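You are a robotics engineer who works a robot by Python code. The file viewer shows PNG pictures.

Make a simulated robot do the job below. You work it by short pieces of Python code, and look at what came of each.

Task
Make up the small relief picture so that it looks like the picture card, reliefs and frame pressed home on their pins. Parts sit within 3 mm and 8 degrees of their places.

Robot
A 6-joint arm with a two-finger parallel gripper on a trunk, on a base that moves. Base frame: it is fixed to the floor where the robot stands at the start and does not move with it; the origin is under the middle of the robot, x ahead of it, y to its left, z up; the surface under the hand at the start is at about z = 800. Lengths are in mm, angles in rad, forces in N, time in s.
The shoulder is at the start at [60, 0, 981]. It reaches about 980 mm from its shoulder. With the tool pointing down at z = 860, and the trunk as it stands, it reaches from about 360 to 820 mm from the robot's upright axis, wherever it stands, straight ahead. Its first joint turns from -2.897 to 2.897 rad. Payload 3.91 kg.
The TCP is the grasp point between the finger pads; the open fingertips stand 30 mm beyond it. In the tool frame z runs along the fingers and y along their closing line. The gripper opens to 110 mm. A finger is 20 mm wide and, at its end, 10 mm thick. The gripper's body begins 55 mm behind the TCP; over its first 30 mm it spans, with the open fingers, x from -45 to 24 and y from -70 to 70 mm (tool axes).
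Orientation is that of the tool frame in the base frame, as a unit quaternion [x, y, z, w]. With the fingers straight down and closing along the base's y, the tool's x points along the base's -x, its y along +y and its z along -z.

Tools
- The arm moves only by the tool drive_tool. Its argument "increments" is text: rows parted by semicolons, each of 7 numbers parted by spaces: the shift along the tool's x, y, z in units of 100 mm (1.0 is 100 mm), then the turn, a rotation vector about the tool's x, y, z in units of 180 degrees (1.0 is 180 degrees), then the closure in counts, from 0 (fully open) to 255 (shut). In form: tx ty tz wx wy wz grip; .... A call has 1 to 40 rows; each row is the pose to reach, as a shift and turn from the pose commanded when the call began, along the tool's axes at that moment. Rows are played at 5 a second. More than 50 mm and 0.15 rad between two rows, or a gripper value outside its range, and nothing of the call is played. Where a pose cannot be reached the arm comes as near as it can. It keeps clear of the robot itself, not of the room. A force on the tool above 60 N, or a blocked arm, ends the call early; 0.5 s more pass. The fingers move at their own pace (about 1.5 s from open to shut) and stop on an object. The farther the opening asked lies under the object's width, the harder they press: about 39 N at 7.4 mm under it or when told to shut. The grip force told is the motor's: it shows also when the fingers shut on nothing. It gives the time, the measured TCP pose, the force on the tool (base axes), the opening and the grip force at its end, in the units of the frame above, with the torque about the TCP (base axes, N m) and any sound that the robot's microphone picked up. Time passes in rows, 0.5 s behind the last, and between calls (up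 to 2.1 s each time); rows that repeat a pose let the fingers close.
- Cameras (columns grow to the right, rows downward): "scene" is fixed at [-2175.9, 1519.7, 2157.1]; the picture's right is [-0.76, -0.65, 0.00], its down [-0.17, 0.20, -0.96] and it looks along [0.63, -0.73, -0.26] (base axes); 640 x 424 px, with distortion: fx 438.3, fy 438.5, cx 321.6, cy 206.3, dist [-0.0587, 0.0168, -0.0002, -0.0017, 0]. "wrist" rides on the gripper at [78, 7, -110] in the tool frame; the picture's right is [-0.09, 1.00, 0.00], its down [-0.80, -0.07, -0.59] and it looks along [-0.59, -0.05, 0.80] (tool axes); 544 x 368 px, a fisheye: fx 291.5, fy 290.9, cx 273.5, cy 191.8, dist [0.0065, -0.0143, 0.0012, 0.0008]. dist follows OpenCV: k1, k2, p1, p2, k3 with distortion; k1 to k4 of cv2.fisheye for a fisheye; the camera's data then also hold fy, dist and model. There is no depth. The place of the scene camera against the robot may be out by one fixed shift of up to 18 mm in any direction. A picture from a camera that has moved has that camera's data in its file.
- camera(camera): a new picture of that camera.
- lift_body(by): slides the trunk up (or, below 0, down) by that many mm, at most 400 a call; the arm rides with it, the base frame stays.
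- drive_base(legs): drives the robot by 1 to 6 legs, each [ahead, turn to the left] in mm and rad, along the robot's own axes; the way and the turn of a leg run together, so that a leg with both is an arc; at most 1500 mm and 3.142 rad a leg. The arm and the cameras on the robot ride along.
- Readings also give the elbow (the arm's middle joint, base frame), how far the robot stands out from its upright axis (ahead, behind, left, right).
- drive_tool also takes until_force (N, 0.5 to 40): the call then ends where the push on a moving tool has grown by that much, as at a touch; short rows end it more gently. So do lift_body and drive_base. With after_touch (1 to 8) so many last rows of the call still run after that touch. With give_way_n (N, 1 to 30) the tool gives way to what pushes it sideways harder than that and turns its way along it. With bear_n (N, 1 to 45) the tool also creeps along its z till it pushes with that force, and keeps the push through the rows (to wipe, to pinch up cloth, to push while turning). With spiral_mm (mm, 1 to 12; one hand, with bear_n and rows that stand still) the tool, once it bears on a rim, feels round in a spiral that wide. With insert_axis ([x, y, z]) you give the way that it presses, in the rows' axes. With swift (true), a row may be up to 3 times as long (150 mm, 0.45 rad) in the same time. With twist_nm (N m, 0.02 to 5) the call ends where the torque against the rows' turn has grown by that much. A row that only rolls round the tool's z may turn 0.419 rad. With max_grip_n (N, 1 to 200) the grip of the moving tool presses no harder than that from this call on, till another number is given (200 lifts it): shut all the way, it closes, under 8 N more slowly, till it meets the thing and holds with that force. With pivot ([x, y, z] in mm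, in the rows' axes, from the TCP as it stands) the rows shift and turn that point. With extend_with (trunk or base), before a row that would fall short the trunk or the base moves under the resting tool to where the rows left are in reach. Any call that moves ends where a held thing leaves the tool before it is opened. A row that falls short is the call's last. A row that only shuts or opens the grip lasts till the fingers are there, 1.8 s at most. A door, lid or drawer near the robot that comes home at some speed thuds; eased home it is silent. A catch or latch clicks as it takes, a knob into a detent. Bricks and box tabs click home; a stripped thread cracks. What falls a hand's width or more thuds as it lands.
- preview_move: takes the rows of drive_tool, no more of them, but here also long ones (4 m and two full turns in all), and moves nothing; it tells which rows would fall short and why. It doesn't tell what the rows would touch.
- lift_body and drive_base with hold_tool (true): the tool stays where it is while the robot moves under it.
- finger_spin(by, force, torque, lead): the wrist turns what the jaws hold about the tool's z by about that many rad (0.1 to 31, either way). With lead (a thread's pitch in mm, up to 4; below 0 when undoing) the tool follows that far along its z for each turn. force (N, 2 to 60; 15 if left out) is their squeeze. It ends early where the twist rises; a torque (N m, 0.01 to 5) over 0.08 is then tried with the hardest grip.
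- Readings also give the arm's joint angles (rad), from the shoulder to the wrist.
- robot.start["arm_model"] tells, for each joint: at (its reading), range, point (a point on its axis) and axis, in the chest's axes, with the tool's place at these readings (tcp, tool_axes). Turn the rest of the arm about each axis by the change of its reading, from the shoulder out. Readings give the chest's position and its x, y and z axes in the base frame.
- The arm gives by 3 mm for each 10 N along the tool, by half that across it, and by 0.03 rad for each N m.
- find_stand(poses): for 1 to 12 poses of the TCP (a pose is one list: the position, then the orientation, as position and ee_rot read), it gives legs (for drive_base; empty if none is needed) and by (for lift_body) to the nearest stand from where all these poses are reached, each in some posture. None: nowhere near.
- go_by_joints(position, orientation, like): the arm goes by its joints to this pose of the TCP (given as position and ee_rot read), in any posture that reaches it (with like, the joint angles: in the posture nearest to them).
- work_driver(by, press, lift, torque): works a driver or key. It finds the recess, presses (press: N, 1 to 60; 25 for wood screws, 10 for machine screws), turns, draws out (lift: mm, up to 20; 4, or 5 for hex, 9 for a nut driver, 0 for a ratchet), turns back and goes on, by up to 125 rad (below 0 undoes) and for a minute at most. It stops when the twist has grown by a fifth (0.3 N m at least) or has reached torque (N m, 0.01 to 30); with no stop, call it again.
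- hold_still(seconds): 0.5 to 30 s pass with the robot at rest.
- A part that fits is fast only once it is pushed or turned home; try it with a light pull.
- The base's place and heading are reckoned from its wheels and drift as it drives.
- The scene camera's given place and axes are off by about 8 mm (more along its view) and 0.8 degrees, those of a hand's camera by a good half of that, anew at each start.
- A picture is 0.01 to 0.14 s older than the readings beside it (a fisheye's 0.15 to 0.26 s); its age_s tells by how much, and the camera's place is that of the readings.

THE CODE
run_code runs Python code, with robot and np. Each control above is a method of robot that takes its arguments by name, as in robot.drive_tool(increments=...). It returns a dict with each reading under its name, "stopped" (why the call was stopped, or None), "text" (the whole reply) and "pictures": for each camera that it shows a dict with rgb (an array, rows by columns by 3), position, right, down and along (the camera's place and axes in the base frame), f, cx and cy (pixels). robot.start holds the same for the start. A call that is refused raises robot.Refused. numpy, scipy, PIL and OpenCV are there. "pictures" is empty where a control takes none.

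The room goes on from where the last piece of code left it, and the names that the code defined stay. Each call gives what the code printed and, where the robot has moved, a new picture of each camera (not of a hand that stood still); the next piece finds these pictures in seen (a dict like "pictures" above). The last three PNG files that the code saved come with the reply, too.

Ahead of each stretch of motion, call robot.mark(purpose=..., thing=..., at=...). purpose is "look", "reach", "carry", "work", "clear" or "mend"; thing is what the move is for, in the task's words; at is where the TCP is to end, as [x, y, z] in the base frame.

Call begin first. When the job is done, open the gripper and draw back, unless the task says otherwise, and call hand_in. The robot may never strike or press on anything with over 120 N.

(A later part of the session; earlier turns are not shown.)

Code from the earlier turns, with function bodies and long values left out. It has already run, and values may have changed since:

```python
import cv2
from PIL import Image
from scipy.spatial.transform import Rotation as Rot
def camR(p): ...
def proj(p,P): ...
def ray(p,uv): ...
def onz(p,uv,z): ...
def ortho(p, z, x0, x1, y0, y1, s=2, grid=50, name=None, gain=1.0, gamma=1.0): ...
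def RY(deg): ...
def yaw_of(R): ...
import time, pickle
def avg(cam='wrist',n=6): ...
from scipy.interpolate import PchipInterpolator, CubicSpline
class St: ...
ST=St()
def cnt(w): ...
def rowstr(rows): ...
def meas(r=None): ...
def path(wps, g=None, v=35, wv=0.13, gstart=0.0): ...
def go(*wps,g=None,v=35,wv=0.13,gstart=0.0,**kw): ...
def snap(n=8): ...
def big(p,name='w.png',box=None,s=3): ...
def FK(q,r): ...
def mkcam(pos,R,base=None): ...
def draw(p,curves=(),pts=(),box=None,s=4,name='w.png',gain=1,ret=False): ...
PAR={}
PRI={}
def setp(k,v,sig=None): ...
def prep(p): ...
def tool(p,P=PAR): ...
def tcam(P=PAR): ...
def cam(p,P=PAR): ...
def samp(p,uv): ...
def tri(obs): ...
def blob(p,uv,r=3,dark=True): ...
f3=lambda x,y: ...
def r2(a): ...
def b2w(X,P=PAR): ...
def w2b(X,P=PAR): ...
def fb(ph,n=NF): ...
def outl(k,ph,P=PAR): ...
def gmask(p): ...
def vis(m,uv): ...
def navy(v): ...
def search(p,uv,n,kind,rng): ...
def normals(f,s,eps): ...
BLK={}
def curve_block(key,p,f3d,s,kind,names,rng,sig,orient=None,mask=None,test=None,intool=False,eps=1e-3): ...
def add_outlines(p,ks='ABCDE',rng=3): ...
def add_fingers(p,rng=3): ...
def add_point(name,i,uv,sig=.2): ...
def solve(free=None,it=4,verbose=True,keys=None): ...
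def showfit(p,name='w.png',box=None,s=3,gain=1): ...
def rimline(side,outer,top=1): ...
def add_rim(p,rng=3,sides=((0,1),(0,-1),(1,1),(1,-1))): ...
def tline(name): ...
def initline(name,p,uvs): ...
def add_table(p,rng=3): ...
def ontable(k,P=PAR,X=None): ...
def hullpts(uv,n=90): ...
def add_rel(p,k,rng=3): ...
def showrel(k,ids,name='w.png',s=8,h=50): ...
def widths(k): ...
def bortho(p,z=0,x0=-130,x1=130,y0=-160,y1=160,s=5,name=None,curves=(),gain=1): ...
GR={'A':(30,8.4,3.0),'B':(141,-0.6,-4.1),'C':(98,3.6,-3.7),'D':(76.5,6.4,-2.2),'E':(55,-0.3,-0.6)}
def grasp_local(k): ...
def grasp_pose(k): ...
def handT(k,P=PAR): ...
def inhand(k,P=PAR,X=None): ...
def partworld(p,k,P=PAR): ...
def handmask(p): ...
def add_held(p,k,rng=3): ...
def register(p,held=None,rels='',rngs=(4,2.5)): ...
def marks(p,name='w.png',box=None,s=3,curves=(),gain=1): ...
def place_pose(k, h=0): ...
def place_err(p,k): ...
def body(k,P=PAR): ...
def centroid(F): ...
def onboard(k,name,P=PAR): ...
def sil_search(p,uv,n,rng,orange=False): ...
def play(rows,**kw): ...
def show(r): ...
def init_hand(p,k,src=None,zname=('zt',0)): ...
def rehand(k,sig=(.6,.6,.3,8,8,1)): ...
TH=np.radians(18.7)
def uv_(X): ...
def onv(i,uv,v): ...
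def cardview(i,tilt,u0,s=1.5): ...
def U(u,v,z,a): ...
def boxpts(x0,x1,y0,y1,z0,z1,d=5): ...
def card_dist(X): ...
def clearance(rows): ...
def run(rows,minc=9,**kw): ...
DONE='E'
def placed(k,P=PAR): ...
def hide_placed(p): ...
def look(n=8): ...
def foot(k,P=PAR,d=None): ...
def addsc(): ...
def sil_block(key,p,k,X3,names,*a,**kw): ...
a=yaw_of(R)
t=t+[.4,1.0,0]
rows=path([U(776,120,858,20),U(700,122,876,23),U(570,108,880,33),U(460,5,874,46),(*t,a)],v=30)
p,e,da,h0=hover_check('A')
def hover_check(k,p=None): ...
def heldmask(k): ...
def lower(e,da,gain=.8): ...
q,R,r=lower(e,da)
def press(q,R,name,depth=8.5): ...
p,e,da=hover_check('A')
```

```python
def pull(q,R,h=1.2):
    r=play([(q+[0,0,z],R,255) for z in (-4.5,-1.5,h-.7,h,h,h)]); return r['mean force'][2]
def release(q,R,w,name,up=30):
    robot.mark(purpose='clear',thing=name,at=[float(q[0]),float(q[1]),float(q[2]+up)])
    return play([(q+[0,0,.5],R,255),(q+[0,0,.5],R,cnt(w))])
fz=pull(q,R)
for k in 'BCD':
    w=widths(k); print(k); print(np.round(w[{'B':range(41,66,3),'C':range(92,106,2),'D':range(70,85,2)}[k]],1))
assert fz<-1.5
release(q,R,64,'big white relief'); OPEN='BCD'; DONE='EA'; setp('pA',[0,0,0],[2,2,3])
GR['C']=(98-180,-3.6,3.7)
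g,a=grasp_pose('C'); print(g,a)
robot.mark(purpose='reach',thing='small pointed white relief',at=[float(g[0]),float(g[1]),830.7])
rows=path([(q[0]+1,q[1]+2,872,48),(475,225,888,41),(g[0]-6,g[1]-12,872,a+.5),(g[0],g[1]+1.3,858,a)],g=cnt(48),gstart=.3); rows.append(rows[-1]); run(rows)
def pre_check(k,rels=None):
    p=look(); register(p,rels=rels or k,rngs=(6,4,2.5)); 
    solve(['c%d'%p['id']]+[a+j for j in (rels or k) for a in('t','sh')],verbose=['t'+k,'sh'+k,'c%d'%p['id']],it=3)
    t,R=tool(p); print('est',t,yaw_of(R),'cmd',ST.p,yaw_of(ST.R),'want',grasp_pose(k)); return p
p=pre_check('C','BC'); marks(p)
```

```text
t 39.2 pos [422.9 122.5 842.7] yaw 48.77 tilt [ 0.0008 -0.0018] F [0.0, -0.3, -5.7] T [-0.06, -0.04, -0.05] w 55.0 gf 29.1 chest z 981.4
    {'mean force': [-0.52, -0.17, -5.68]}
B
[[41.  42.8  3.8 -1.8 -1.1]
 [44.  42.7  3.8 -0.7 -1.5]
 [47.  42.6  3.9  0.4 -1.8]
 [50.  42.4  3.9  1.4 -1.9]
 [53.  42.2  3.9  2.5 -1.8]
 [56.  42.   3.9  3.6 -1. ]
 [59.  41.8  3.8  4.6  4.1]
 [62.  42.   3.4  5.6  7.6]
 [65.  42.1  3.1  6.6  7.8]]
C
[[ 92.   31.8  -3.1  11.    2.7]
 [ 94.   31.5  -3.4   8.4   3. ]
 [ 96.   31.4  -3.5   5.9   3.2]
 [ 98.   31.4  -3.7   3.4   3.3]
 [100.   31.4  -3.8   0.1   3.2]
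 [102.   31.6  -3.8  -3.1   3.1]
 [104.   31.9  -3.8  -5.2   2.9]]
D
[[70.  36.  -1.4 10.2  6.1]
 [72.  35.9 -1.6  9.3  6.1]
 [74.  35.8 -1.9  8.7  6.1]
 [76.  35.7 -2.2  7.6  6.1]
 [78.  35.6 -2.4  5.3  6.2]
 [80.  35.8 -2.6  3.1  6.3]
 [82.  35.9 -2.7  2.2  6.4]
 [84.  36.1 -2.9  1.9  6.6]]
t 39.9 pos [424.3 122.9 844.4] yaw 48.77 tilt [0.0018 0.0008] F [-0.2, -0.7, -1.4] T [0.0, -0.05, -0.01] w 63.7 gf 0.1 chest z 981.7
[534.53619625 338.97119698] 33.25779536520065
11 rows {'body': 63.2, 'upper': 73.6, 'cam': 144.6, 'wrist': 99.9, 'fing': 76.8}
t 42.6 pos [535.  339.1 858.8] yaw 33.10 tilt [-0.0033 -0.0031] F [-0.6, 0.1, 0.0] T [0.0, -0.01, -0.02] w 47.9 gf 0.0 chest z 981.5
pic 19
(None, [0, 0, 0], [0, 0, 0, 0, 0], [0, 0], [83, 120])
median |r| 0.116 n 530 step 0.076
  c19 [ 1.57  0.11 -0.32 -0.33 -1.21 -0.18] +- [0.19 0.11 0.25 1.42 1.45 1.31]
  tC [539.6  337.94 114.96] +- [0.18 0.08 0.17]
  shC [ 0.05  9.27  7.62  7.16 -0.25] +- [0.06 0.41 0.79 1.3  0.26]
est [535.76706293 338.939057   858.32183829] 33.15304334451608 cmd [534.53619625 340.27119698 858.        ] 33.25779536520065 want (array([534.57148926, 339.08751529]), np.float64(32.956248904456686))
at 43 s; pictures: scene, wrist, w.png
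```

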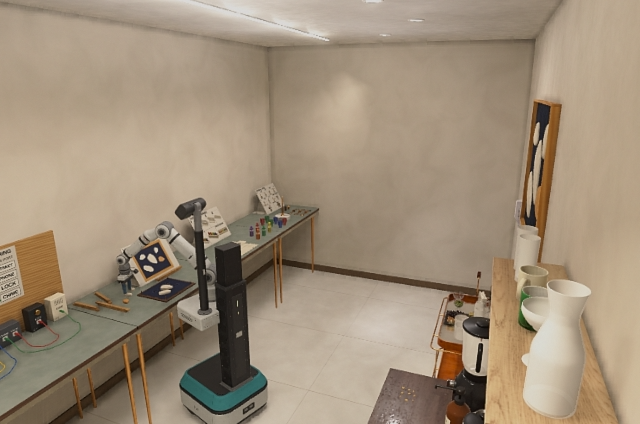

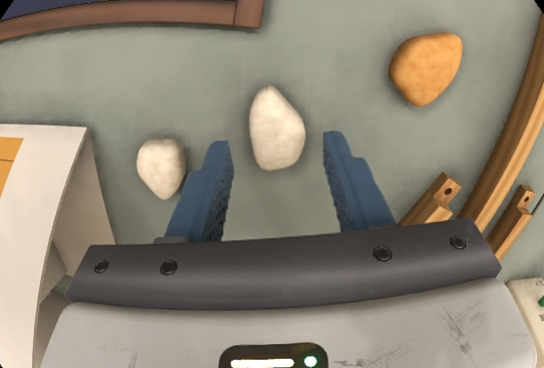

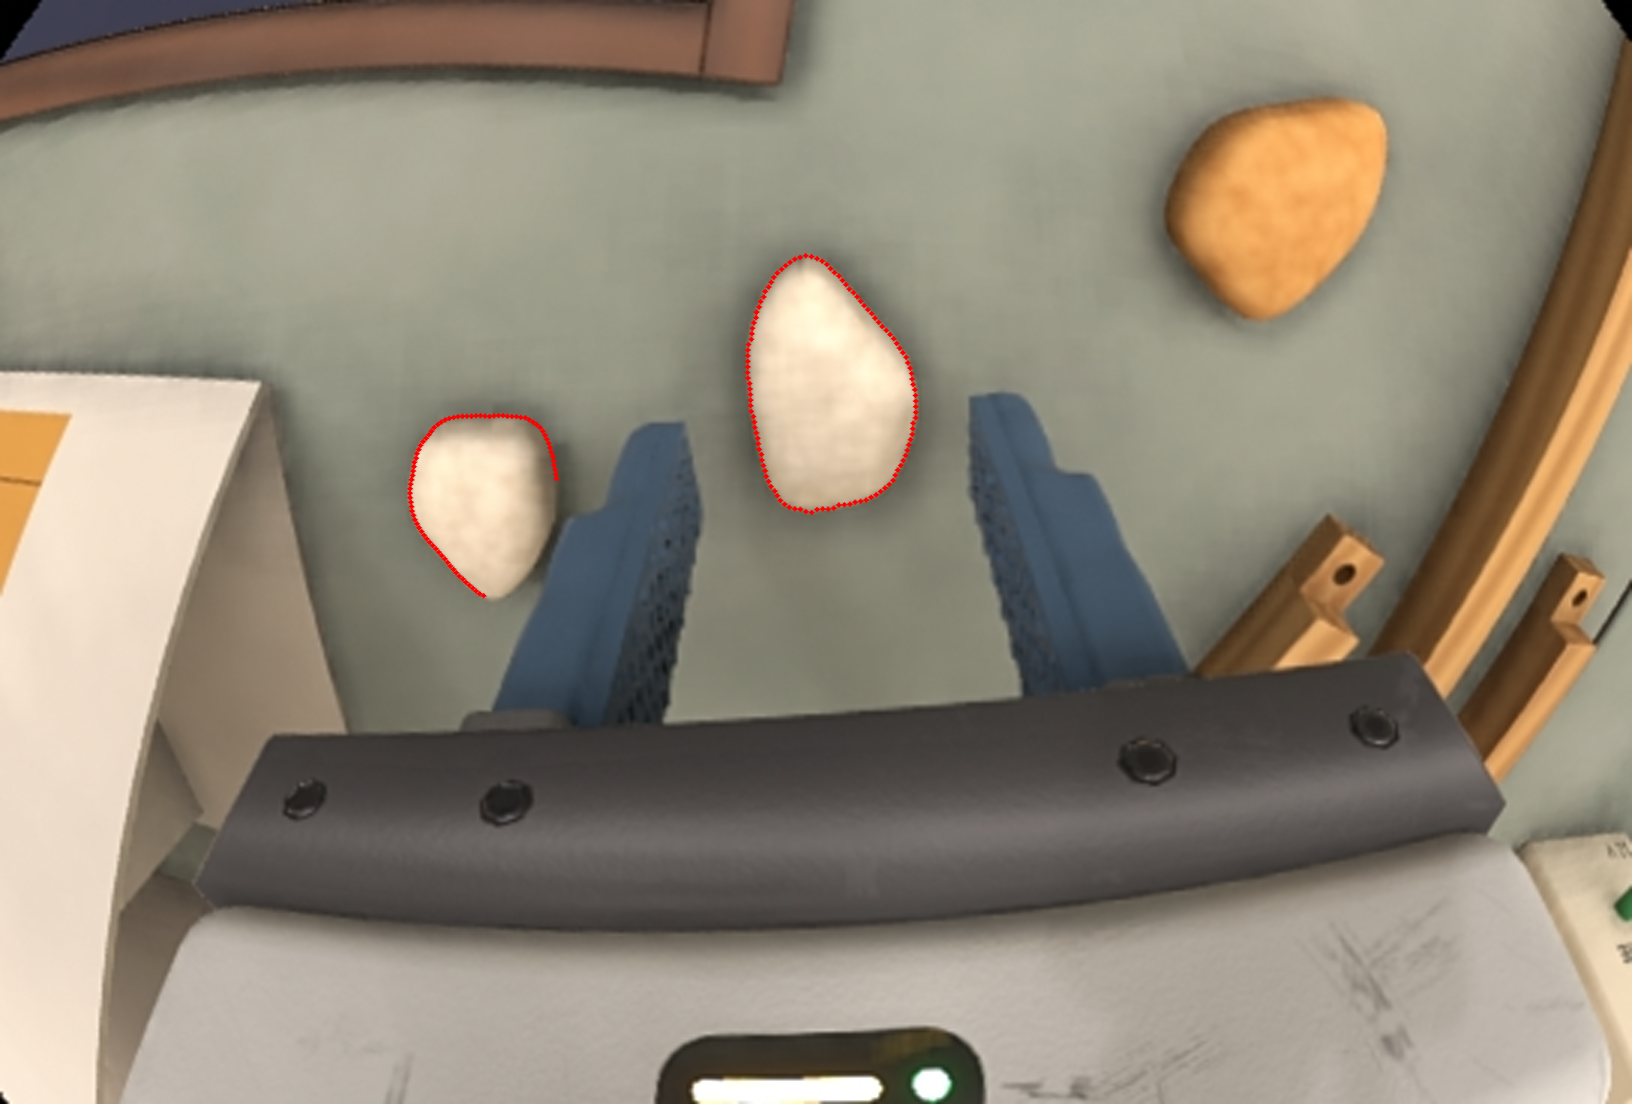

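```python
for rng in(5,2.5): add_rel(p,'D',rng); solve(['tD','shD'],verbose=False)
def grab(k,p,gain=.7,z=830.4):
    g,a=grasp_pose(k); t,R=tool(p); xy=ST.p[:2]+gain*(g-t[:2]); a=yaw_of(ST.R)+gain*(a-yaw_of(R))
    rows=path([(*xy,842,a),(*xy,z,a)],v=10); rows.append((rows[-1][0],rows[-1][1],255)); run(rows,max_grip_n=12)
    p=look(); init_hand(p,k); return p
p=grab('C',p); register(p,'C','BD'); solve(['hC','shC','c%d'%p['id']]); print(tool(p)[0],p['p0'],ST.p); marks(p,s=3)
```

```text
6 rows {'body': 68.9, 'upper': 73.1, 'cam': 135.2, 'wrist': 95.2, 'fing': 85.0}
t 45.5 pos [534.2 339.6 831. ] yaw 33.13 tilt [-0.0013 -0.0025] F [0.0, 0.1, 0.8] T [-0.01, 0.01, -0.02] w 31.7 gf 10.5 chest z 981.5
pic 20
(66, [0, 0, 0], [0, 0, 0, 0, 0], [0, 0], [120, 120])
median |r| 0.130 n 611 step 0.067
  hC [  3.26  -3.66 -30.5    1.67  -2.31  81.81] +- [0.1  0.08 0.14 4.   4.01 0.33]
  shC [ 0.06  9.22  7.55  6.82 -0.29] +- [0.03 0.25 0.59 1.22 0.23]
  c20 [ 1.08 -0.15 -1.23 -0.    0.01 -1.05] +- [0.08 0.06 0.05 1.24 1.13 0.5 ]
[534.63672144 338.84340565 830.16395663] [533.56062574 338.99177686 831.39688081] [533.69929468 340.37511779 830.4       ]
at 46 s; pictures: scene, wrist, w.png
```

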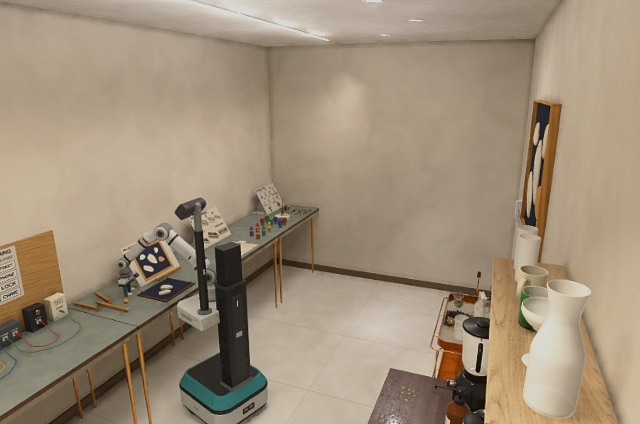

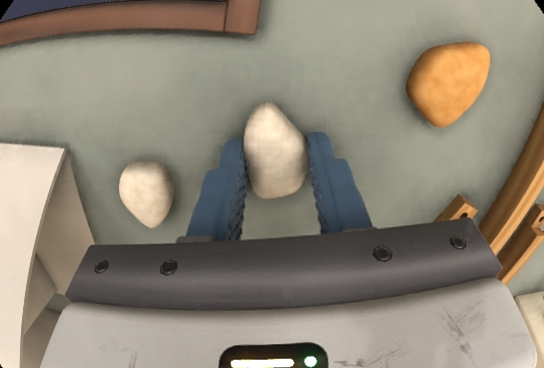

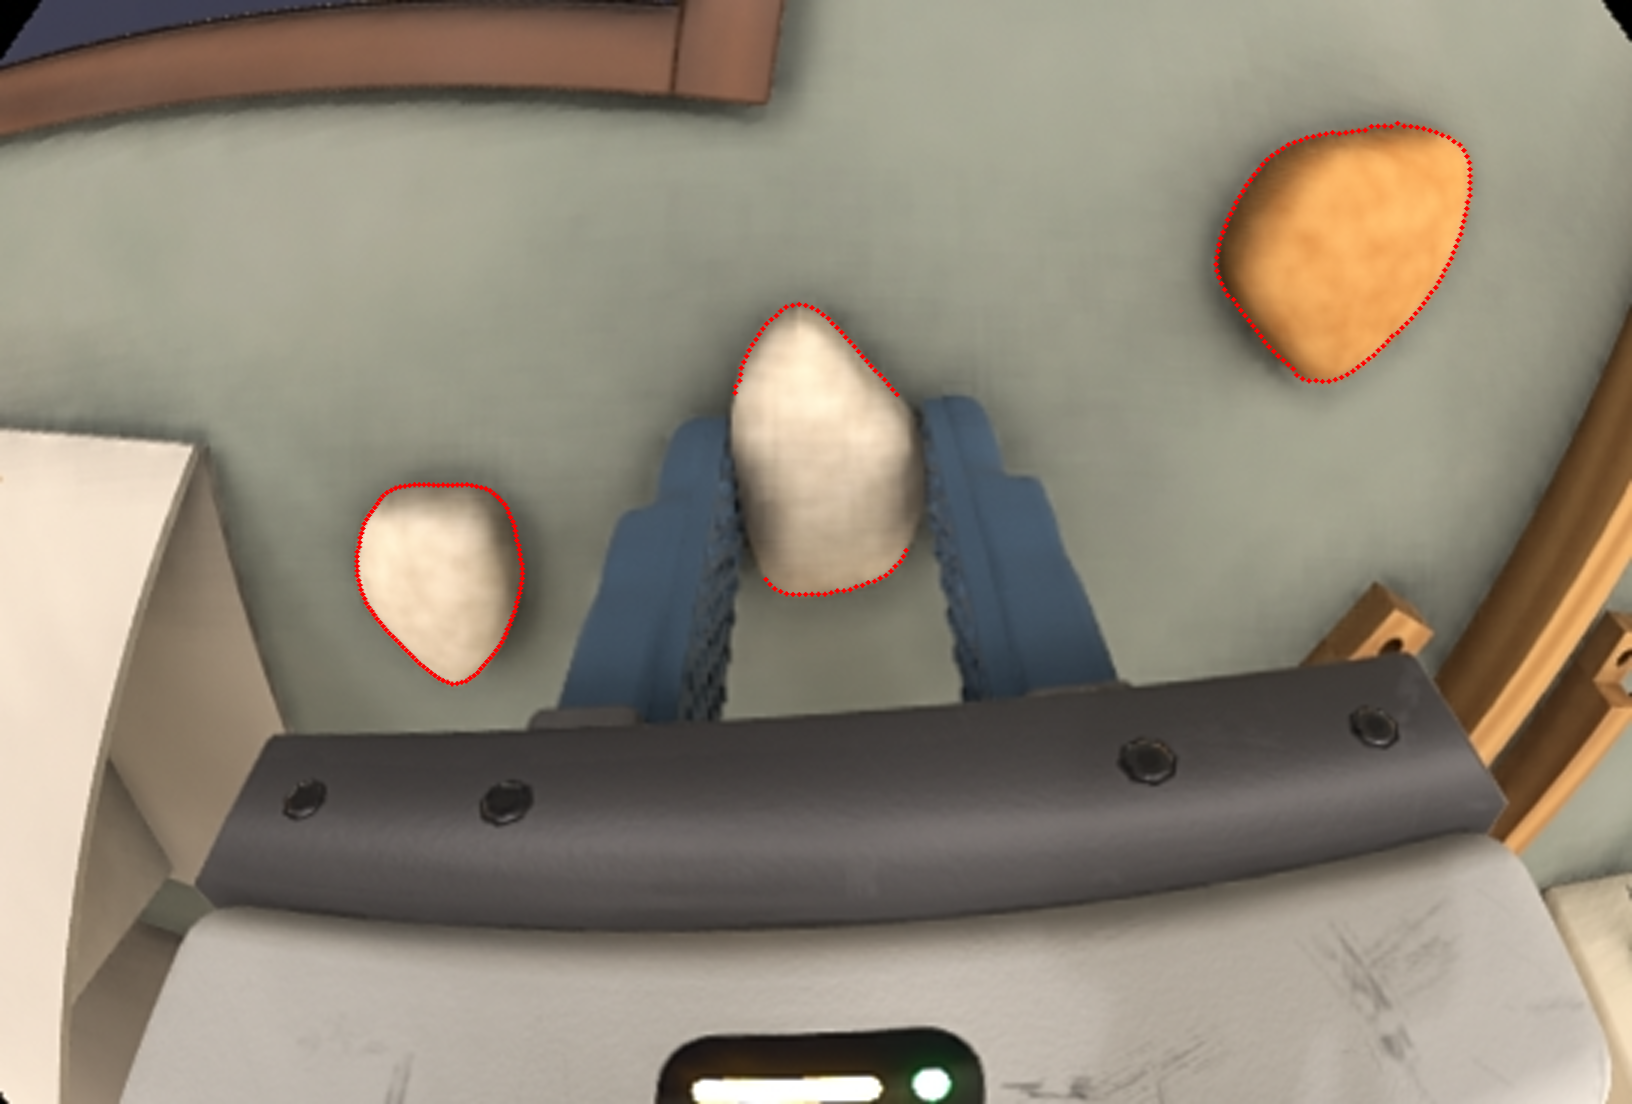

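```python
t,R=place_pose('C',12); a=yaw_of(R); print(t,a)
robot.mark(purpose='carry',thing='small pointed white relief',at=[float(t[0]),float(t[1]),float(t[2]-12)])
t=t+[0,1.3,0]
rows=path([(531,335,862,22),(485,268,880,-18),(t[0]+3,t[1]+5,870,a+4),(*t,a)],v=30,wv=.14); rows.append(rows[-1]); run(rows)
p,e,da=hover_check('C'); marks(p,curves=[hullpts(proj(tcam(),inhand('C')))[0]])
```

```text
[438.07069481 192.05995743 853.77280876] -63.120373821984096
15 rows {'body': 63.8, 'upper': 71.4, 'cam': 142.3, 'wrist': 94.2, 'fing': 84.5}
t 49.0 pos [438.8 192.3 855.5] yaw -63.18 tilt [-0.0021 -0.0034] F [0.2, -1.1, 0.2] T [-0.04, 0.01, -0.04] w 31.7 gf 10.3 chest z 981.5
pic 21
in-hand edge residuals: far -0.20+-0.21 near -0.30+-0.35
(None, [0, 9, 0], [22, 17, 30, 28, 8, 0, 0], [0, 9], [])
part err (base) xy [-0.3 -1.1] height 12.50 yaw -0.12 tilt [-0.0023  0.0013]
cmd [438.07069481 193.35995743 853.77280876] est [437.71072337 190.99472436 854.26761171] {'E': array([ 0.2 ,  0.35, -0.39]), 'A': array([-0.03,  0.36, -1.14])}
at 49 s; pictures: scene, wrist, w.png
```

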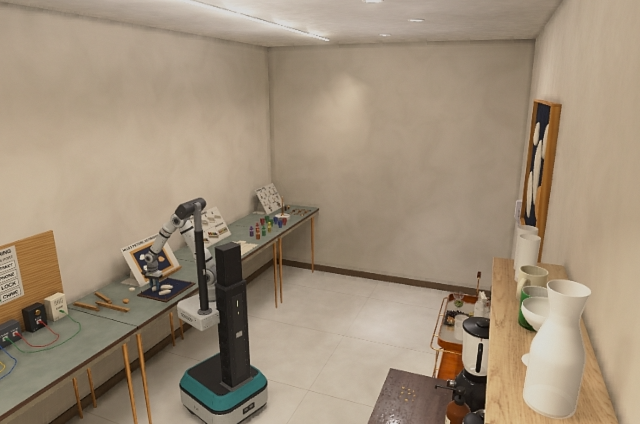

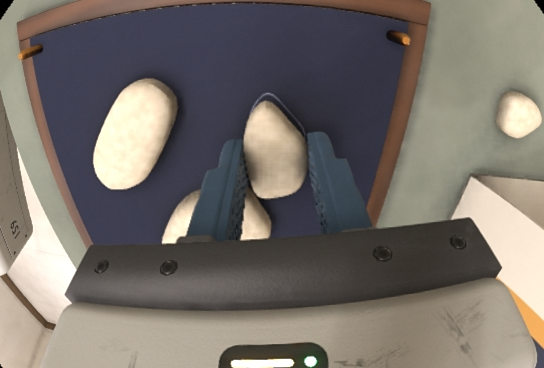

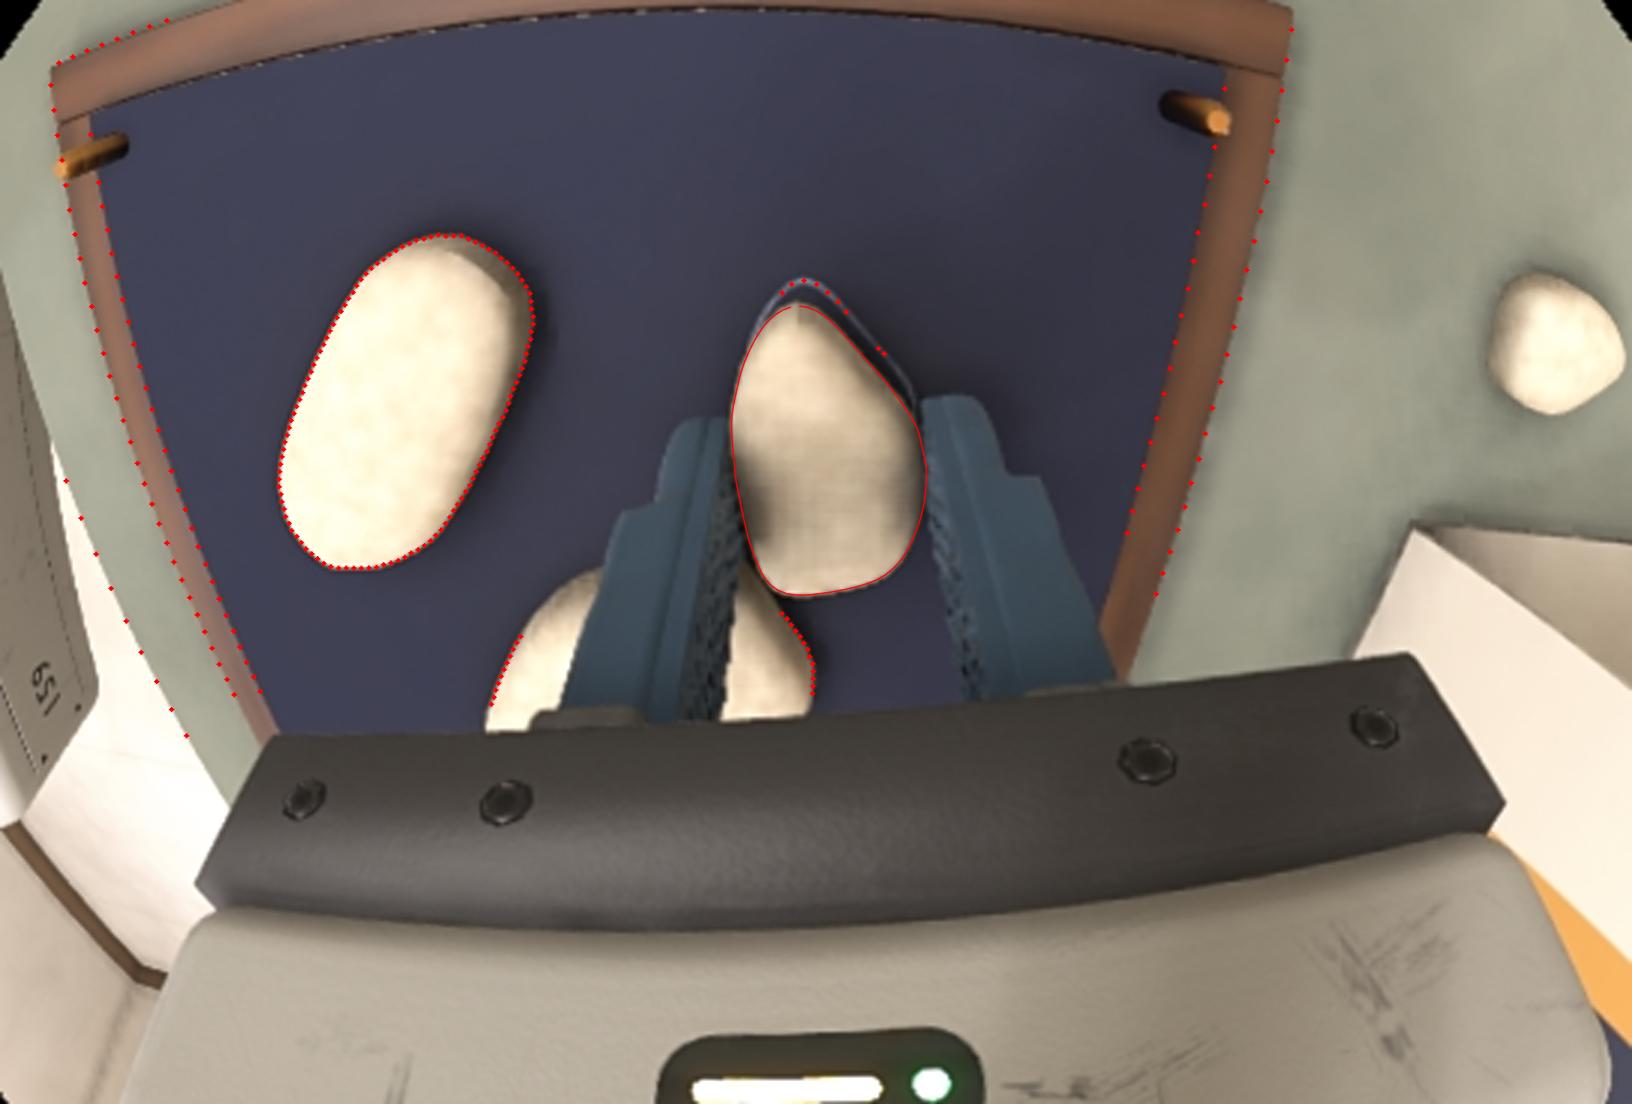

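```python
t0=time.time(); solve(verbose=['zt','board','he','sc','hC','c21','pE','pA','bsz','rim','crad'],it=2); print(time.time()-t0)
e,da=place_err(p,'C')
q,R,r=lower(e,da); p,e,da=hover_check('C')
```

```text
median |r| 0.136 n 8603 step 2.936
  board [414.61 117.06 811.46 325.59] +- [0.2  0.18 0.38 1.06]
  bsz [109.86 138.06] +- [0.14 0.14]
  c21 [-0.35 -0.41 -0.91  0.75 -1.02 -0.27] +- [0.17 0.27 0.18 1.15 1.06 0.95]
  crad [414.04 116.61 807.14 326.73] +- [0.19 0.18 0.39 0.91]
  hC [  3.22  -3.88 -30.57   1.47  -1.18  81.82] +- [0.23 0.13 0.42 4.12 4.06 0.37]
  he [-3.75 -1.91  3.77 -3.81 -0.6   9.15] +- [0.17 0.11 0.36 0.5  0.62 0.81]
  pA [-0.02 -0.12 -1.1 ] +- [0.2  0.56 1.04]
  pE [ 0.22  0.32 -0.36] +- [0.12 0.11 0.12]
  rim [125.31 153.11] +- [0.13 0.16]
  sc [3.4] +- [0.23]
  zt [799.9] +- [0.4]
1.9695806503295898
part err (base) xy [-0.21 -1.16] height 12.41 yaw -0.04 tilt [0.0002 0.001 ]
t 50.9 pos [439.3 194.1 845. ] yaw -63.18 tilt [-0.0021 -0.0034] F [-0.8, -0.3, -0.4] T [-0.02, -0.01, 0.01] w 31.7 gf 10.1 chest z 981.5
pic 22
in-hand edge residuals: far -0.20+-0.21 near -0.60+-0.52
(None, [0, 0, 0], [21, 15, 29, 27, 9, 0, 0], [0, 9], [])
part err (base) xy [0.42 0.27] height 3.41 yaw 0.07 tilt [0.0006 0.0016]
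cmd [438.23830027 194.28442702 843.65845251] est [438.48928145 192.72721785 845.43671538] {'E': array([ 0.21,  0.37, -0.32]), 'A': array([-0.13,  0.06, -0.77])}
at 51 s; pictures: scene, wrist
```

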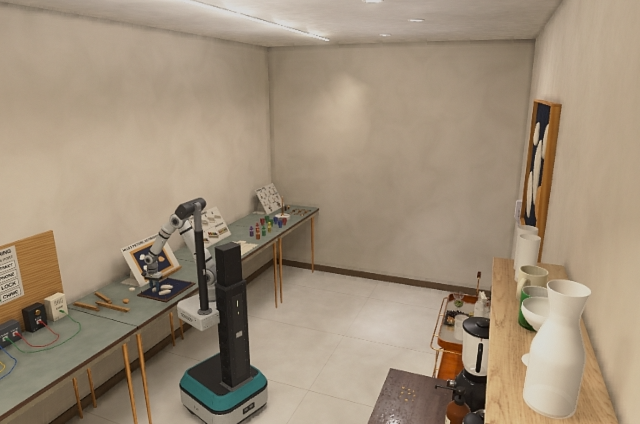

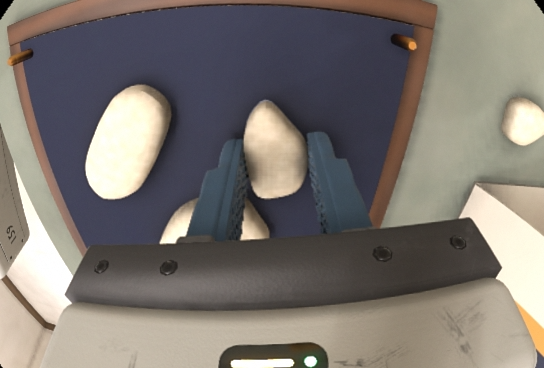

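```python
r=press(q,R,'small pointed white relief',9); p,e,da=hover_check('C'); PRI['c%d'%p['id']]=(np.zeros(6),np.array([2,2,2,4,4,4.]))
if r.get('heard'): fz=pull(q,R,.7)
S1=avg('scene',8)
u=proj(S1,ST.p+[0,0,90]); print(u)
Image.fromarray(S1['rgb'][235:300,125:190]).resize((1040,1040),Image.BICUBIC).save('s.png')
print(PAR['tB'])
GR['B']=(58.5,4.3,3.8); g,a=grasp_pose('B'); print(g,a,uv_([*g,0]))
for tl in(0,3,5):
    Rg=RY(a)*Rot.from_euler('y',-tl,degrees=True); pp=np.array([*g,800.9])-Rg.apply([0,0,30]); print(tl,np.round(Rg.apply([0,0,1]),3),clearance([(pp,Rg,0)]))
```

```text
t 52.8 pos [437.7 193.3 842.8] yaw -63.09 tilt [ 0.0017 -0.001 ] F [-1.5, -1.3, 23.9] T [-0.06, 0.13, 0.03] w 31.3 gf 29.4 chest z 981.5
    {'mean force': [-1.69, -1.18, 24.84], 'heard': 'snap'}
pic 23
in-hand edge residuals: far -0.19+-0.22 near -0.30+-0.23
(None, [0, 0, 0], [21, 16, 27, 26, 9, 0, 0], [0, 9], [])
part err (base) xy [0.03 0.14] height 0.51 yaw 0.07 tilt [-0.0022  0.0005]
cmd [438.23830027 194.28442702 832.35845251] est [438.01024296 192.56614939 842.54652419] {'E': array([ 0.21,  0.38, -0.29]), 'A': array([-0.17,  0.05, -0.65])}
t 54.1 pos [437.7 193.3 842.9] yaw -63.34 tilt [ 0.0007 -0.0028] F [0.1, 0.0, 0.4] T [0.01, 0.01, 0.0] w 31.3 gf 29.4 chest z 981.1
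    {'mean force': [0.13, -0.58, -0.44]}
[155.34886287 276.06178775]
[588.29914903 284.23891091 236.8831719 ]
[593.57558186 281.98297284] -64.61682809615286 [652.64829597  76.78912758   0.        ]
0 [ 0.  0. -1.] {'body': 11.7, 'upper': 13.8, 'cam': 103.5, 'wrist': 7.9, 'fing': 42.4}
3 [ 0.022 -0.047 -0.999] {'body': 16.5, 'upper': 19.9, 'cam': 109.3, 'wrist': 16.6, 'fing': 43.6}
5 [ 0.037 -0.079 -0.996] {'body': 19.6, 'upper': 24.1, 'cam': 113.1, 'wrist': 22.5, 'fing': 44.5}
at 54 s; pictures: scene, wrist, s.png
```

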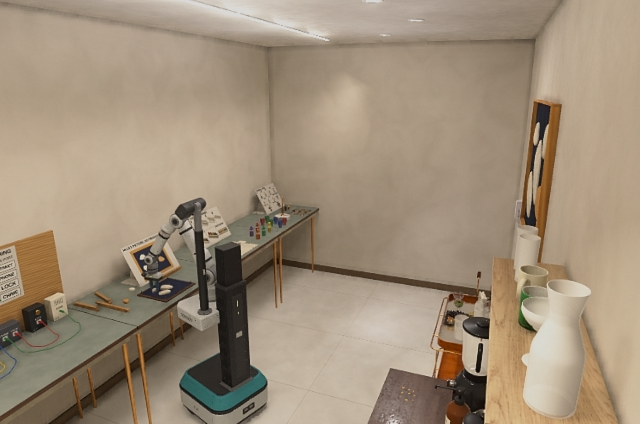

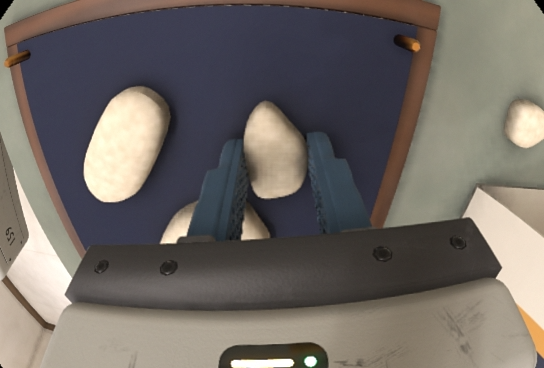

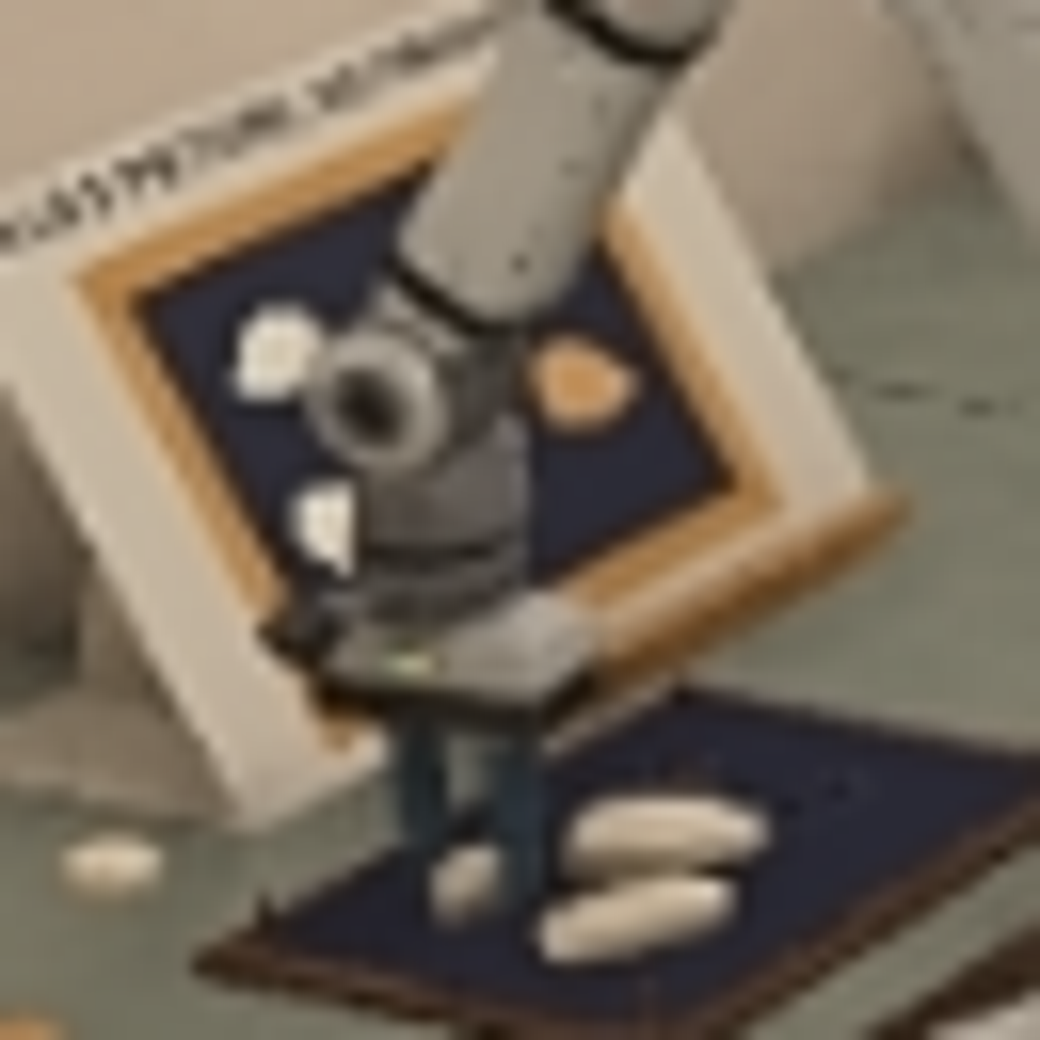

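```python
r=play([(q+[0,0,h],R,255) for h in(1.8,1.8,1.8,1.8)]); assert r['mean force'][2]<-1.5
def RT(a,tl=0): return RY(a)*Rot.from_euler('y',-tl,degrees=True)
def yt(R):
    y=R.apply([0,1,0]); a=np.degrees(np.arctan2(-y[0],y[1])); return a,-np.degrees((RY(a).inv()*R).as_rotvec()[1])
def path(wps,g=None,v=35,wv=0.13,gstart=0.0):
    y0,t0=yt(ST.R)
    while wps[0][3]-y0>180: y0+=360
    while wps[0][3]-y0<-180: y0-=360
    rest=(ST.R*RT(y0,t0).inv()).as_rotvec()
    P=np.array([[*ST.p,y0,t0]]+[(list(w)+[0])[:5] for w in wps],float)
    def cost(D): return np.maximum(np.linalg.norm(D[:,:3],axis=1)/v,np.radians(np.hypot(D[:,3],D[:,4]))/wv)
    s=np.r_[0,np.cumsum(cost(np.diff(P,axis=0))+1e-6)]
    f=PchipInterpolator(s,P); u=np.linspace(0,s[-1],600); Q=f(u)
    c=np.r_[0,np.cumsum(cost(np.diff(Q,axis=0))+1e-9)]
    n=max(1,int(np.ceil(c[-1]+ (1.3 if c[-1]>0.3 else 0))))
    st=np.ones(n)
    if n>=3: st[0]=.45; st[-1]=.3
    elif n==2: st[-1]=.6
    fr=np.cumsum(st)/st.sum(); Q=f(np.interp(fr*c[-1],c,u))
    return [(q[:3],Rot.from_rotvec(rest*(1-a))*RT(q[3],q[4]),ST.g if (g is None or a<gstart) else g) for q,a in zip(Q,fr)]
release(q,R,40,'small pointed white relief'); OPEN='BD'; DONE='EAC'; setp('pC',[0,0,0],[2,2,3])
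g,a=grasp_pose('B'); off=-RT(a,4).apply([0,0,30]); gB=np.array([*g,801.3])+off; print(gB)
robot.mark(purpose='reach',thing='smallest white relief',at=[float(v) for v in gB])
rows=path([(q[0]+2,q[1]+1,872,-63,0),U(560,72,885,-64,3),(gB[0]-8,gB[1]+1,873,a,4),(gB[0]-.5,gB[1]+1.5,857,a,4)],g=cnt(56),gstart=.3,v=30); rows.append(rows[-1]); run(rows)
p=pre_check('B'); t,Rr=tool(p); print('tip',t+Rr.apply([0,0,30])); marks(p)
```

```text
t 55.0 pos [437.7 193.3 842.9] yaw -63.34 tilt [ 0.0007 -0.0028] F [-0.9, -0.1, -2.6] T [0.04, -0.03, 0.02] w 31.3 gf 29.5 chest z 981.1
    {'mean force': [-0.54, -0.09, -2.97]}
t 55.9 pos [438.  193.4 842.8] yaw -63.34 tilt [ 0.0007 -0.0028] F [-0.1, -0.5, -0.2] T [0.02, -0.01, -0.02] w 39.9 gf 0.0 chest z 981.1
[592.67850705 283.87364094 831.22692151]
Traceback (most recent call last):
  File "code41", line 25, in <module>
    rows=path([(q[0]+2,q[1]+1,872,-63,0),U(560,72,885,-64,3),(gB[0]-8,gB[1]+1,873,a,4),(gB[0]-.5,gB[1]+1.5,857,a,4)],g=cnt(56),gstart=.3,v=30); rows.append(rows[-1]); run(rows)
                                         ~^^^^^^^^^^^^^^^^^^
TypeError: U() takes 4 positional arguments but 5 were given
at 56 s; pictures: scene, wrist
```

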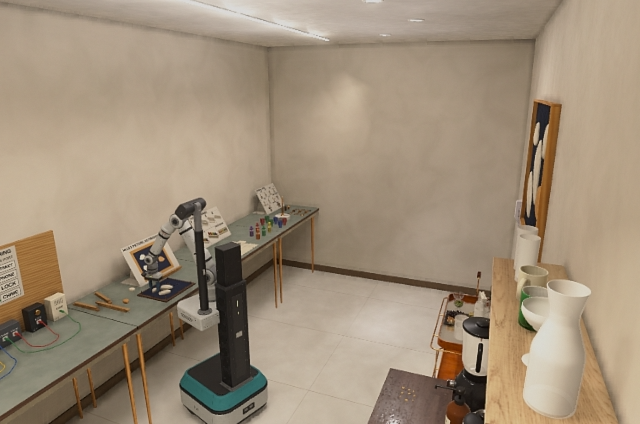

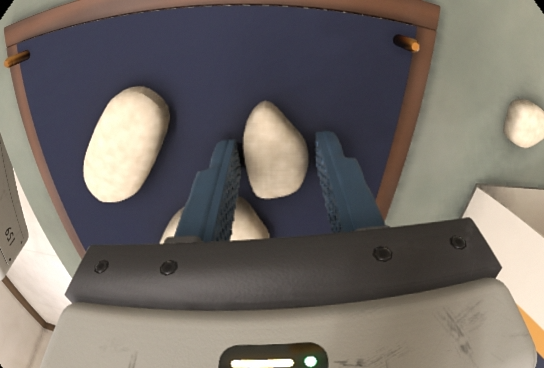

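```python
def U(u,v,z,a,tl=0): xy=r2(TH)@[u,v]; return (xy[0],xy[1],z,a,tl)
rows=path([(q[0]+2,q[1]+1,872,-63,0),U(560,72,885,-64,3),(gB[0]-8,gB[1]+1,873,a,4),(gB[0]-.5,gB[1]+1.5,857,a,4)],g=cnt(56),gstart=.3,v=30); rows.append(rows[-1]); run(rows)
p=pre_check('B'); t,Rr=tool(p); print('tip',t+Rr.apply([0,0,30])); marks(p)
```

```text
10 rows {'body': 21.3, 'upper': 25.3, 'cam': 114.5, 'wrist': 28.4, 'fing': 47.4}
t 58.2 pos [592.2 283.6 857.4] yaw -64.58 tilt [ 0.027 -0.062] F [0.2, -0.1, 0.7] T [0.03, 0.02, 0.0] w 55.9 gf 0.0 chest z 981.1
pic 24
(None, [0, 11], [0, 0, 0, 0], [0, 10], [120])
median |r| 0.104 n 489 step 0.169
  c24 [ 0.43  0.52  0.5  -2.15  1.52 -1.46] +- [0.12 0.15 0.24 1.15 1.28 1.2 ]
  tB [588.34 284.28 237.29] +- [0.1  0.04 0.25]
  shB [ 0.03  9.12  7.75  7.93 -0.16] +- [0.06 0.27 0.62 1.24 0.24]
est [593.40565477 284.39229834 858.30010878] -64.63074326122825 cmd [592.17850705 285.37364094 857.        ] -64.61682809615286 want (array([593.63223653, 282.06610718]), np.float64(-64.20607602390112))
tip [594.12448205 282.50485331 828.36817201]
at 58 s; pictures: scene, wrist, w.png
```

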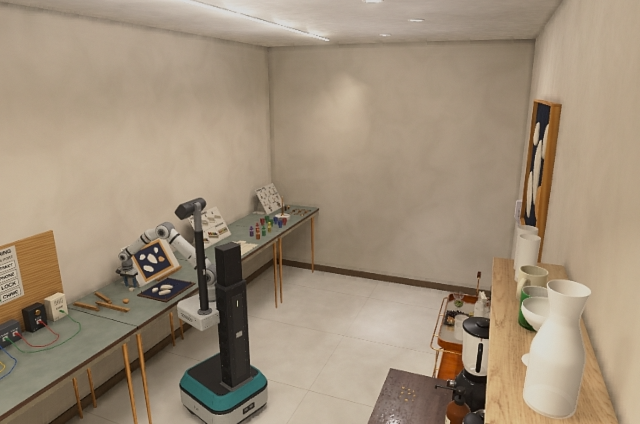

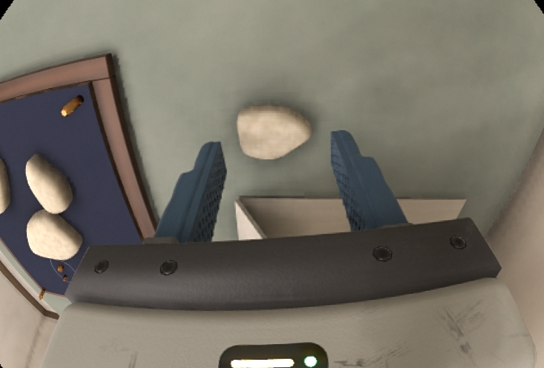

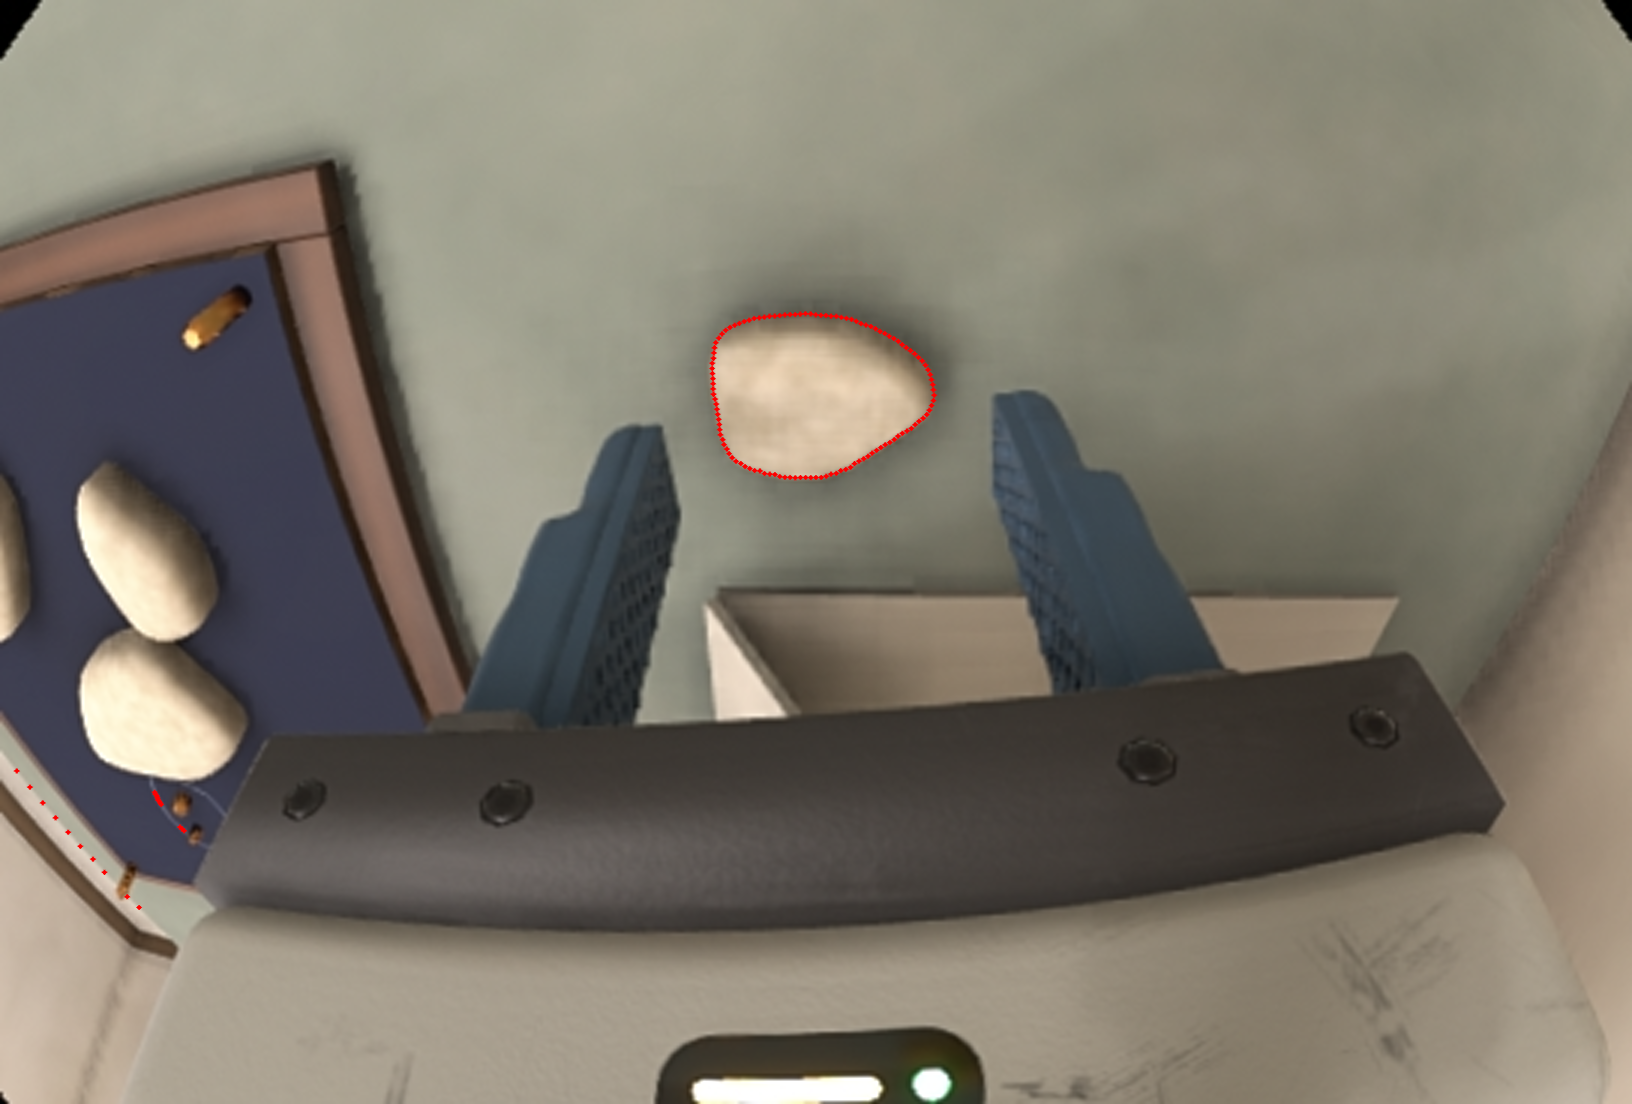

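```python
xy=ST.p[:2]+[-.35,-.3]; a=-64.3
rows=path([(*xy,842,a,4),(*xy,831.1,a,4)],v=10); rows.append((rows[-1][0],rows[-1][1],255)); run(rows,max_grip_n=12)
p=look(); init_hand(p,'B')
def add_placed(p,held=None,rng=2.5):
    m=gmask({'width':p['width']})
    if held is not None: m&=~held
    c=cam(p); out=[]
    for j in DONE:
        mm=m.copy().astype(np.uint8)
        for o in DONE:
            if o!=j:
                hd=np.zeros((368,544),np.uint8); cv2.fillConvexPoly(hd,cv2.convexHull(np.round(proj(c,placed(o))).astype(np.int32)),1); mm[cv2.dilate(hd,np.ones((5,5),np.uint8))>0]=0
        out.append(sil_block((p['id'],'p'+j),p,j,lambda P,j=j:placed(j,P),['p'+j,'sh'+j,'board'],rng,mask=mm>0,sig=.7))
    return out
register(p,'B'); print(add_placed(p)); solve(['hB','shB','c%d'%p['id']]); print(tool(p)[0],p['p0'],ST.p); marks(p,s=3)
t,R=place_pose('B',12); print(t,yt(R))
```

```text
5 rows {'body': 19.6, 'upper': 23.7, 'cam': 112.8, 'wrist': 21.3, 'fing': 45.4}
t 60.9 pos [592.5 283.3 832.9] yaw -64.58 tilt [ 0.027 -0.062] F [0.1, -0.5, 1.9] T [0.0, 0.06, 0.0] w 42.1 gf 10.7 chest z 981.1
pic 25
(75, [0, 7], [0, 0, 0, 0], [0, 0], [])
[0, 67, 93]
median |r| 0.120 n 713 step 0.181
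  hB [ -4.24  -3.67 -31.68   2.92  65.4  302.69] +- [0.16 0.1  0.26 4.1  4.03 0.45]
  shB [ 0.03  9.17  7.78  8.2  -0.13] +- [0.03 0.19 0.56 1.19 0.22]
  c25 [-0.1  -0.59 -0.95 -0.96 -0.8  -0.8 ] +- [0.28 0.34 0.24 1.02 1.25 1.13]
[592.50470544 283.64862145 831.81259508] [592.60866854 284.23380234 832.75798023] [591.82850705 285.07364094 831.1       ]
[479.48471765  68.65970395 855.34054665] (np.float64(75.95495851206607), np.float64(3.747342354249403))
at 61 s; pictures: scene, wrist, w.png
```

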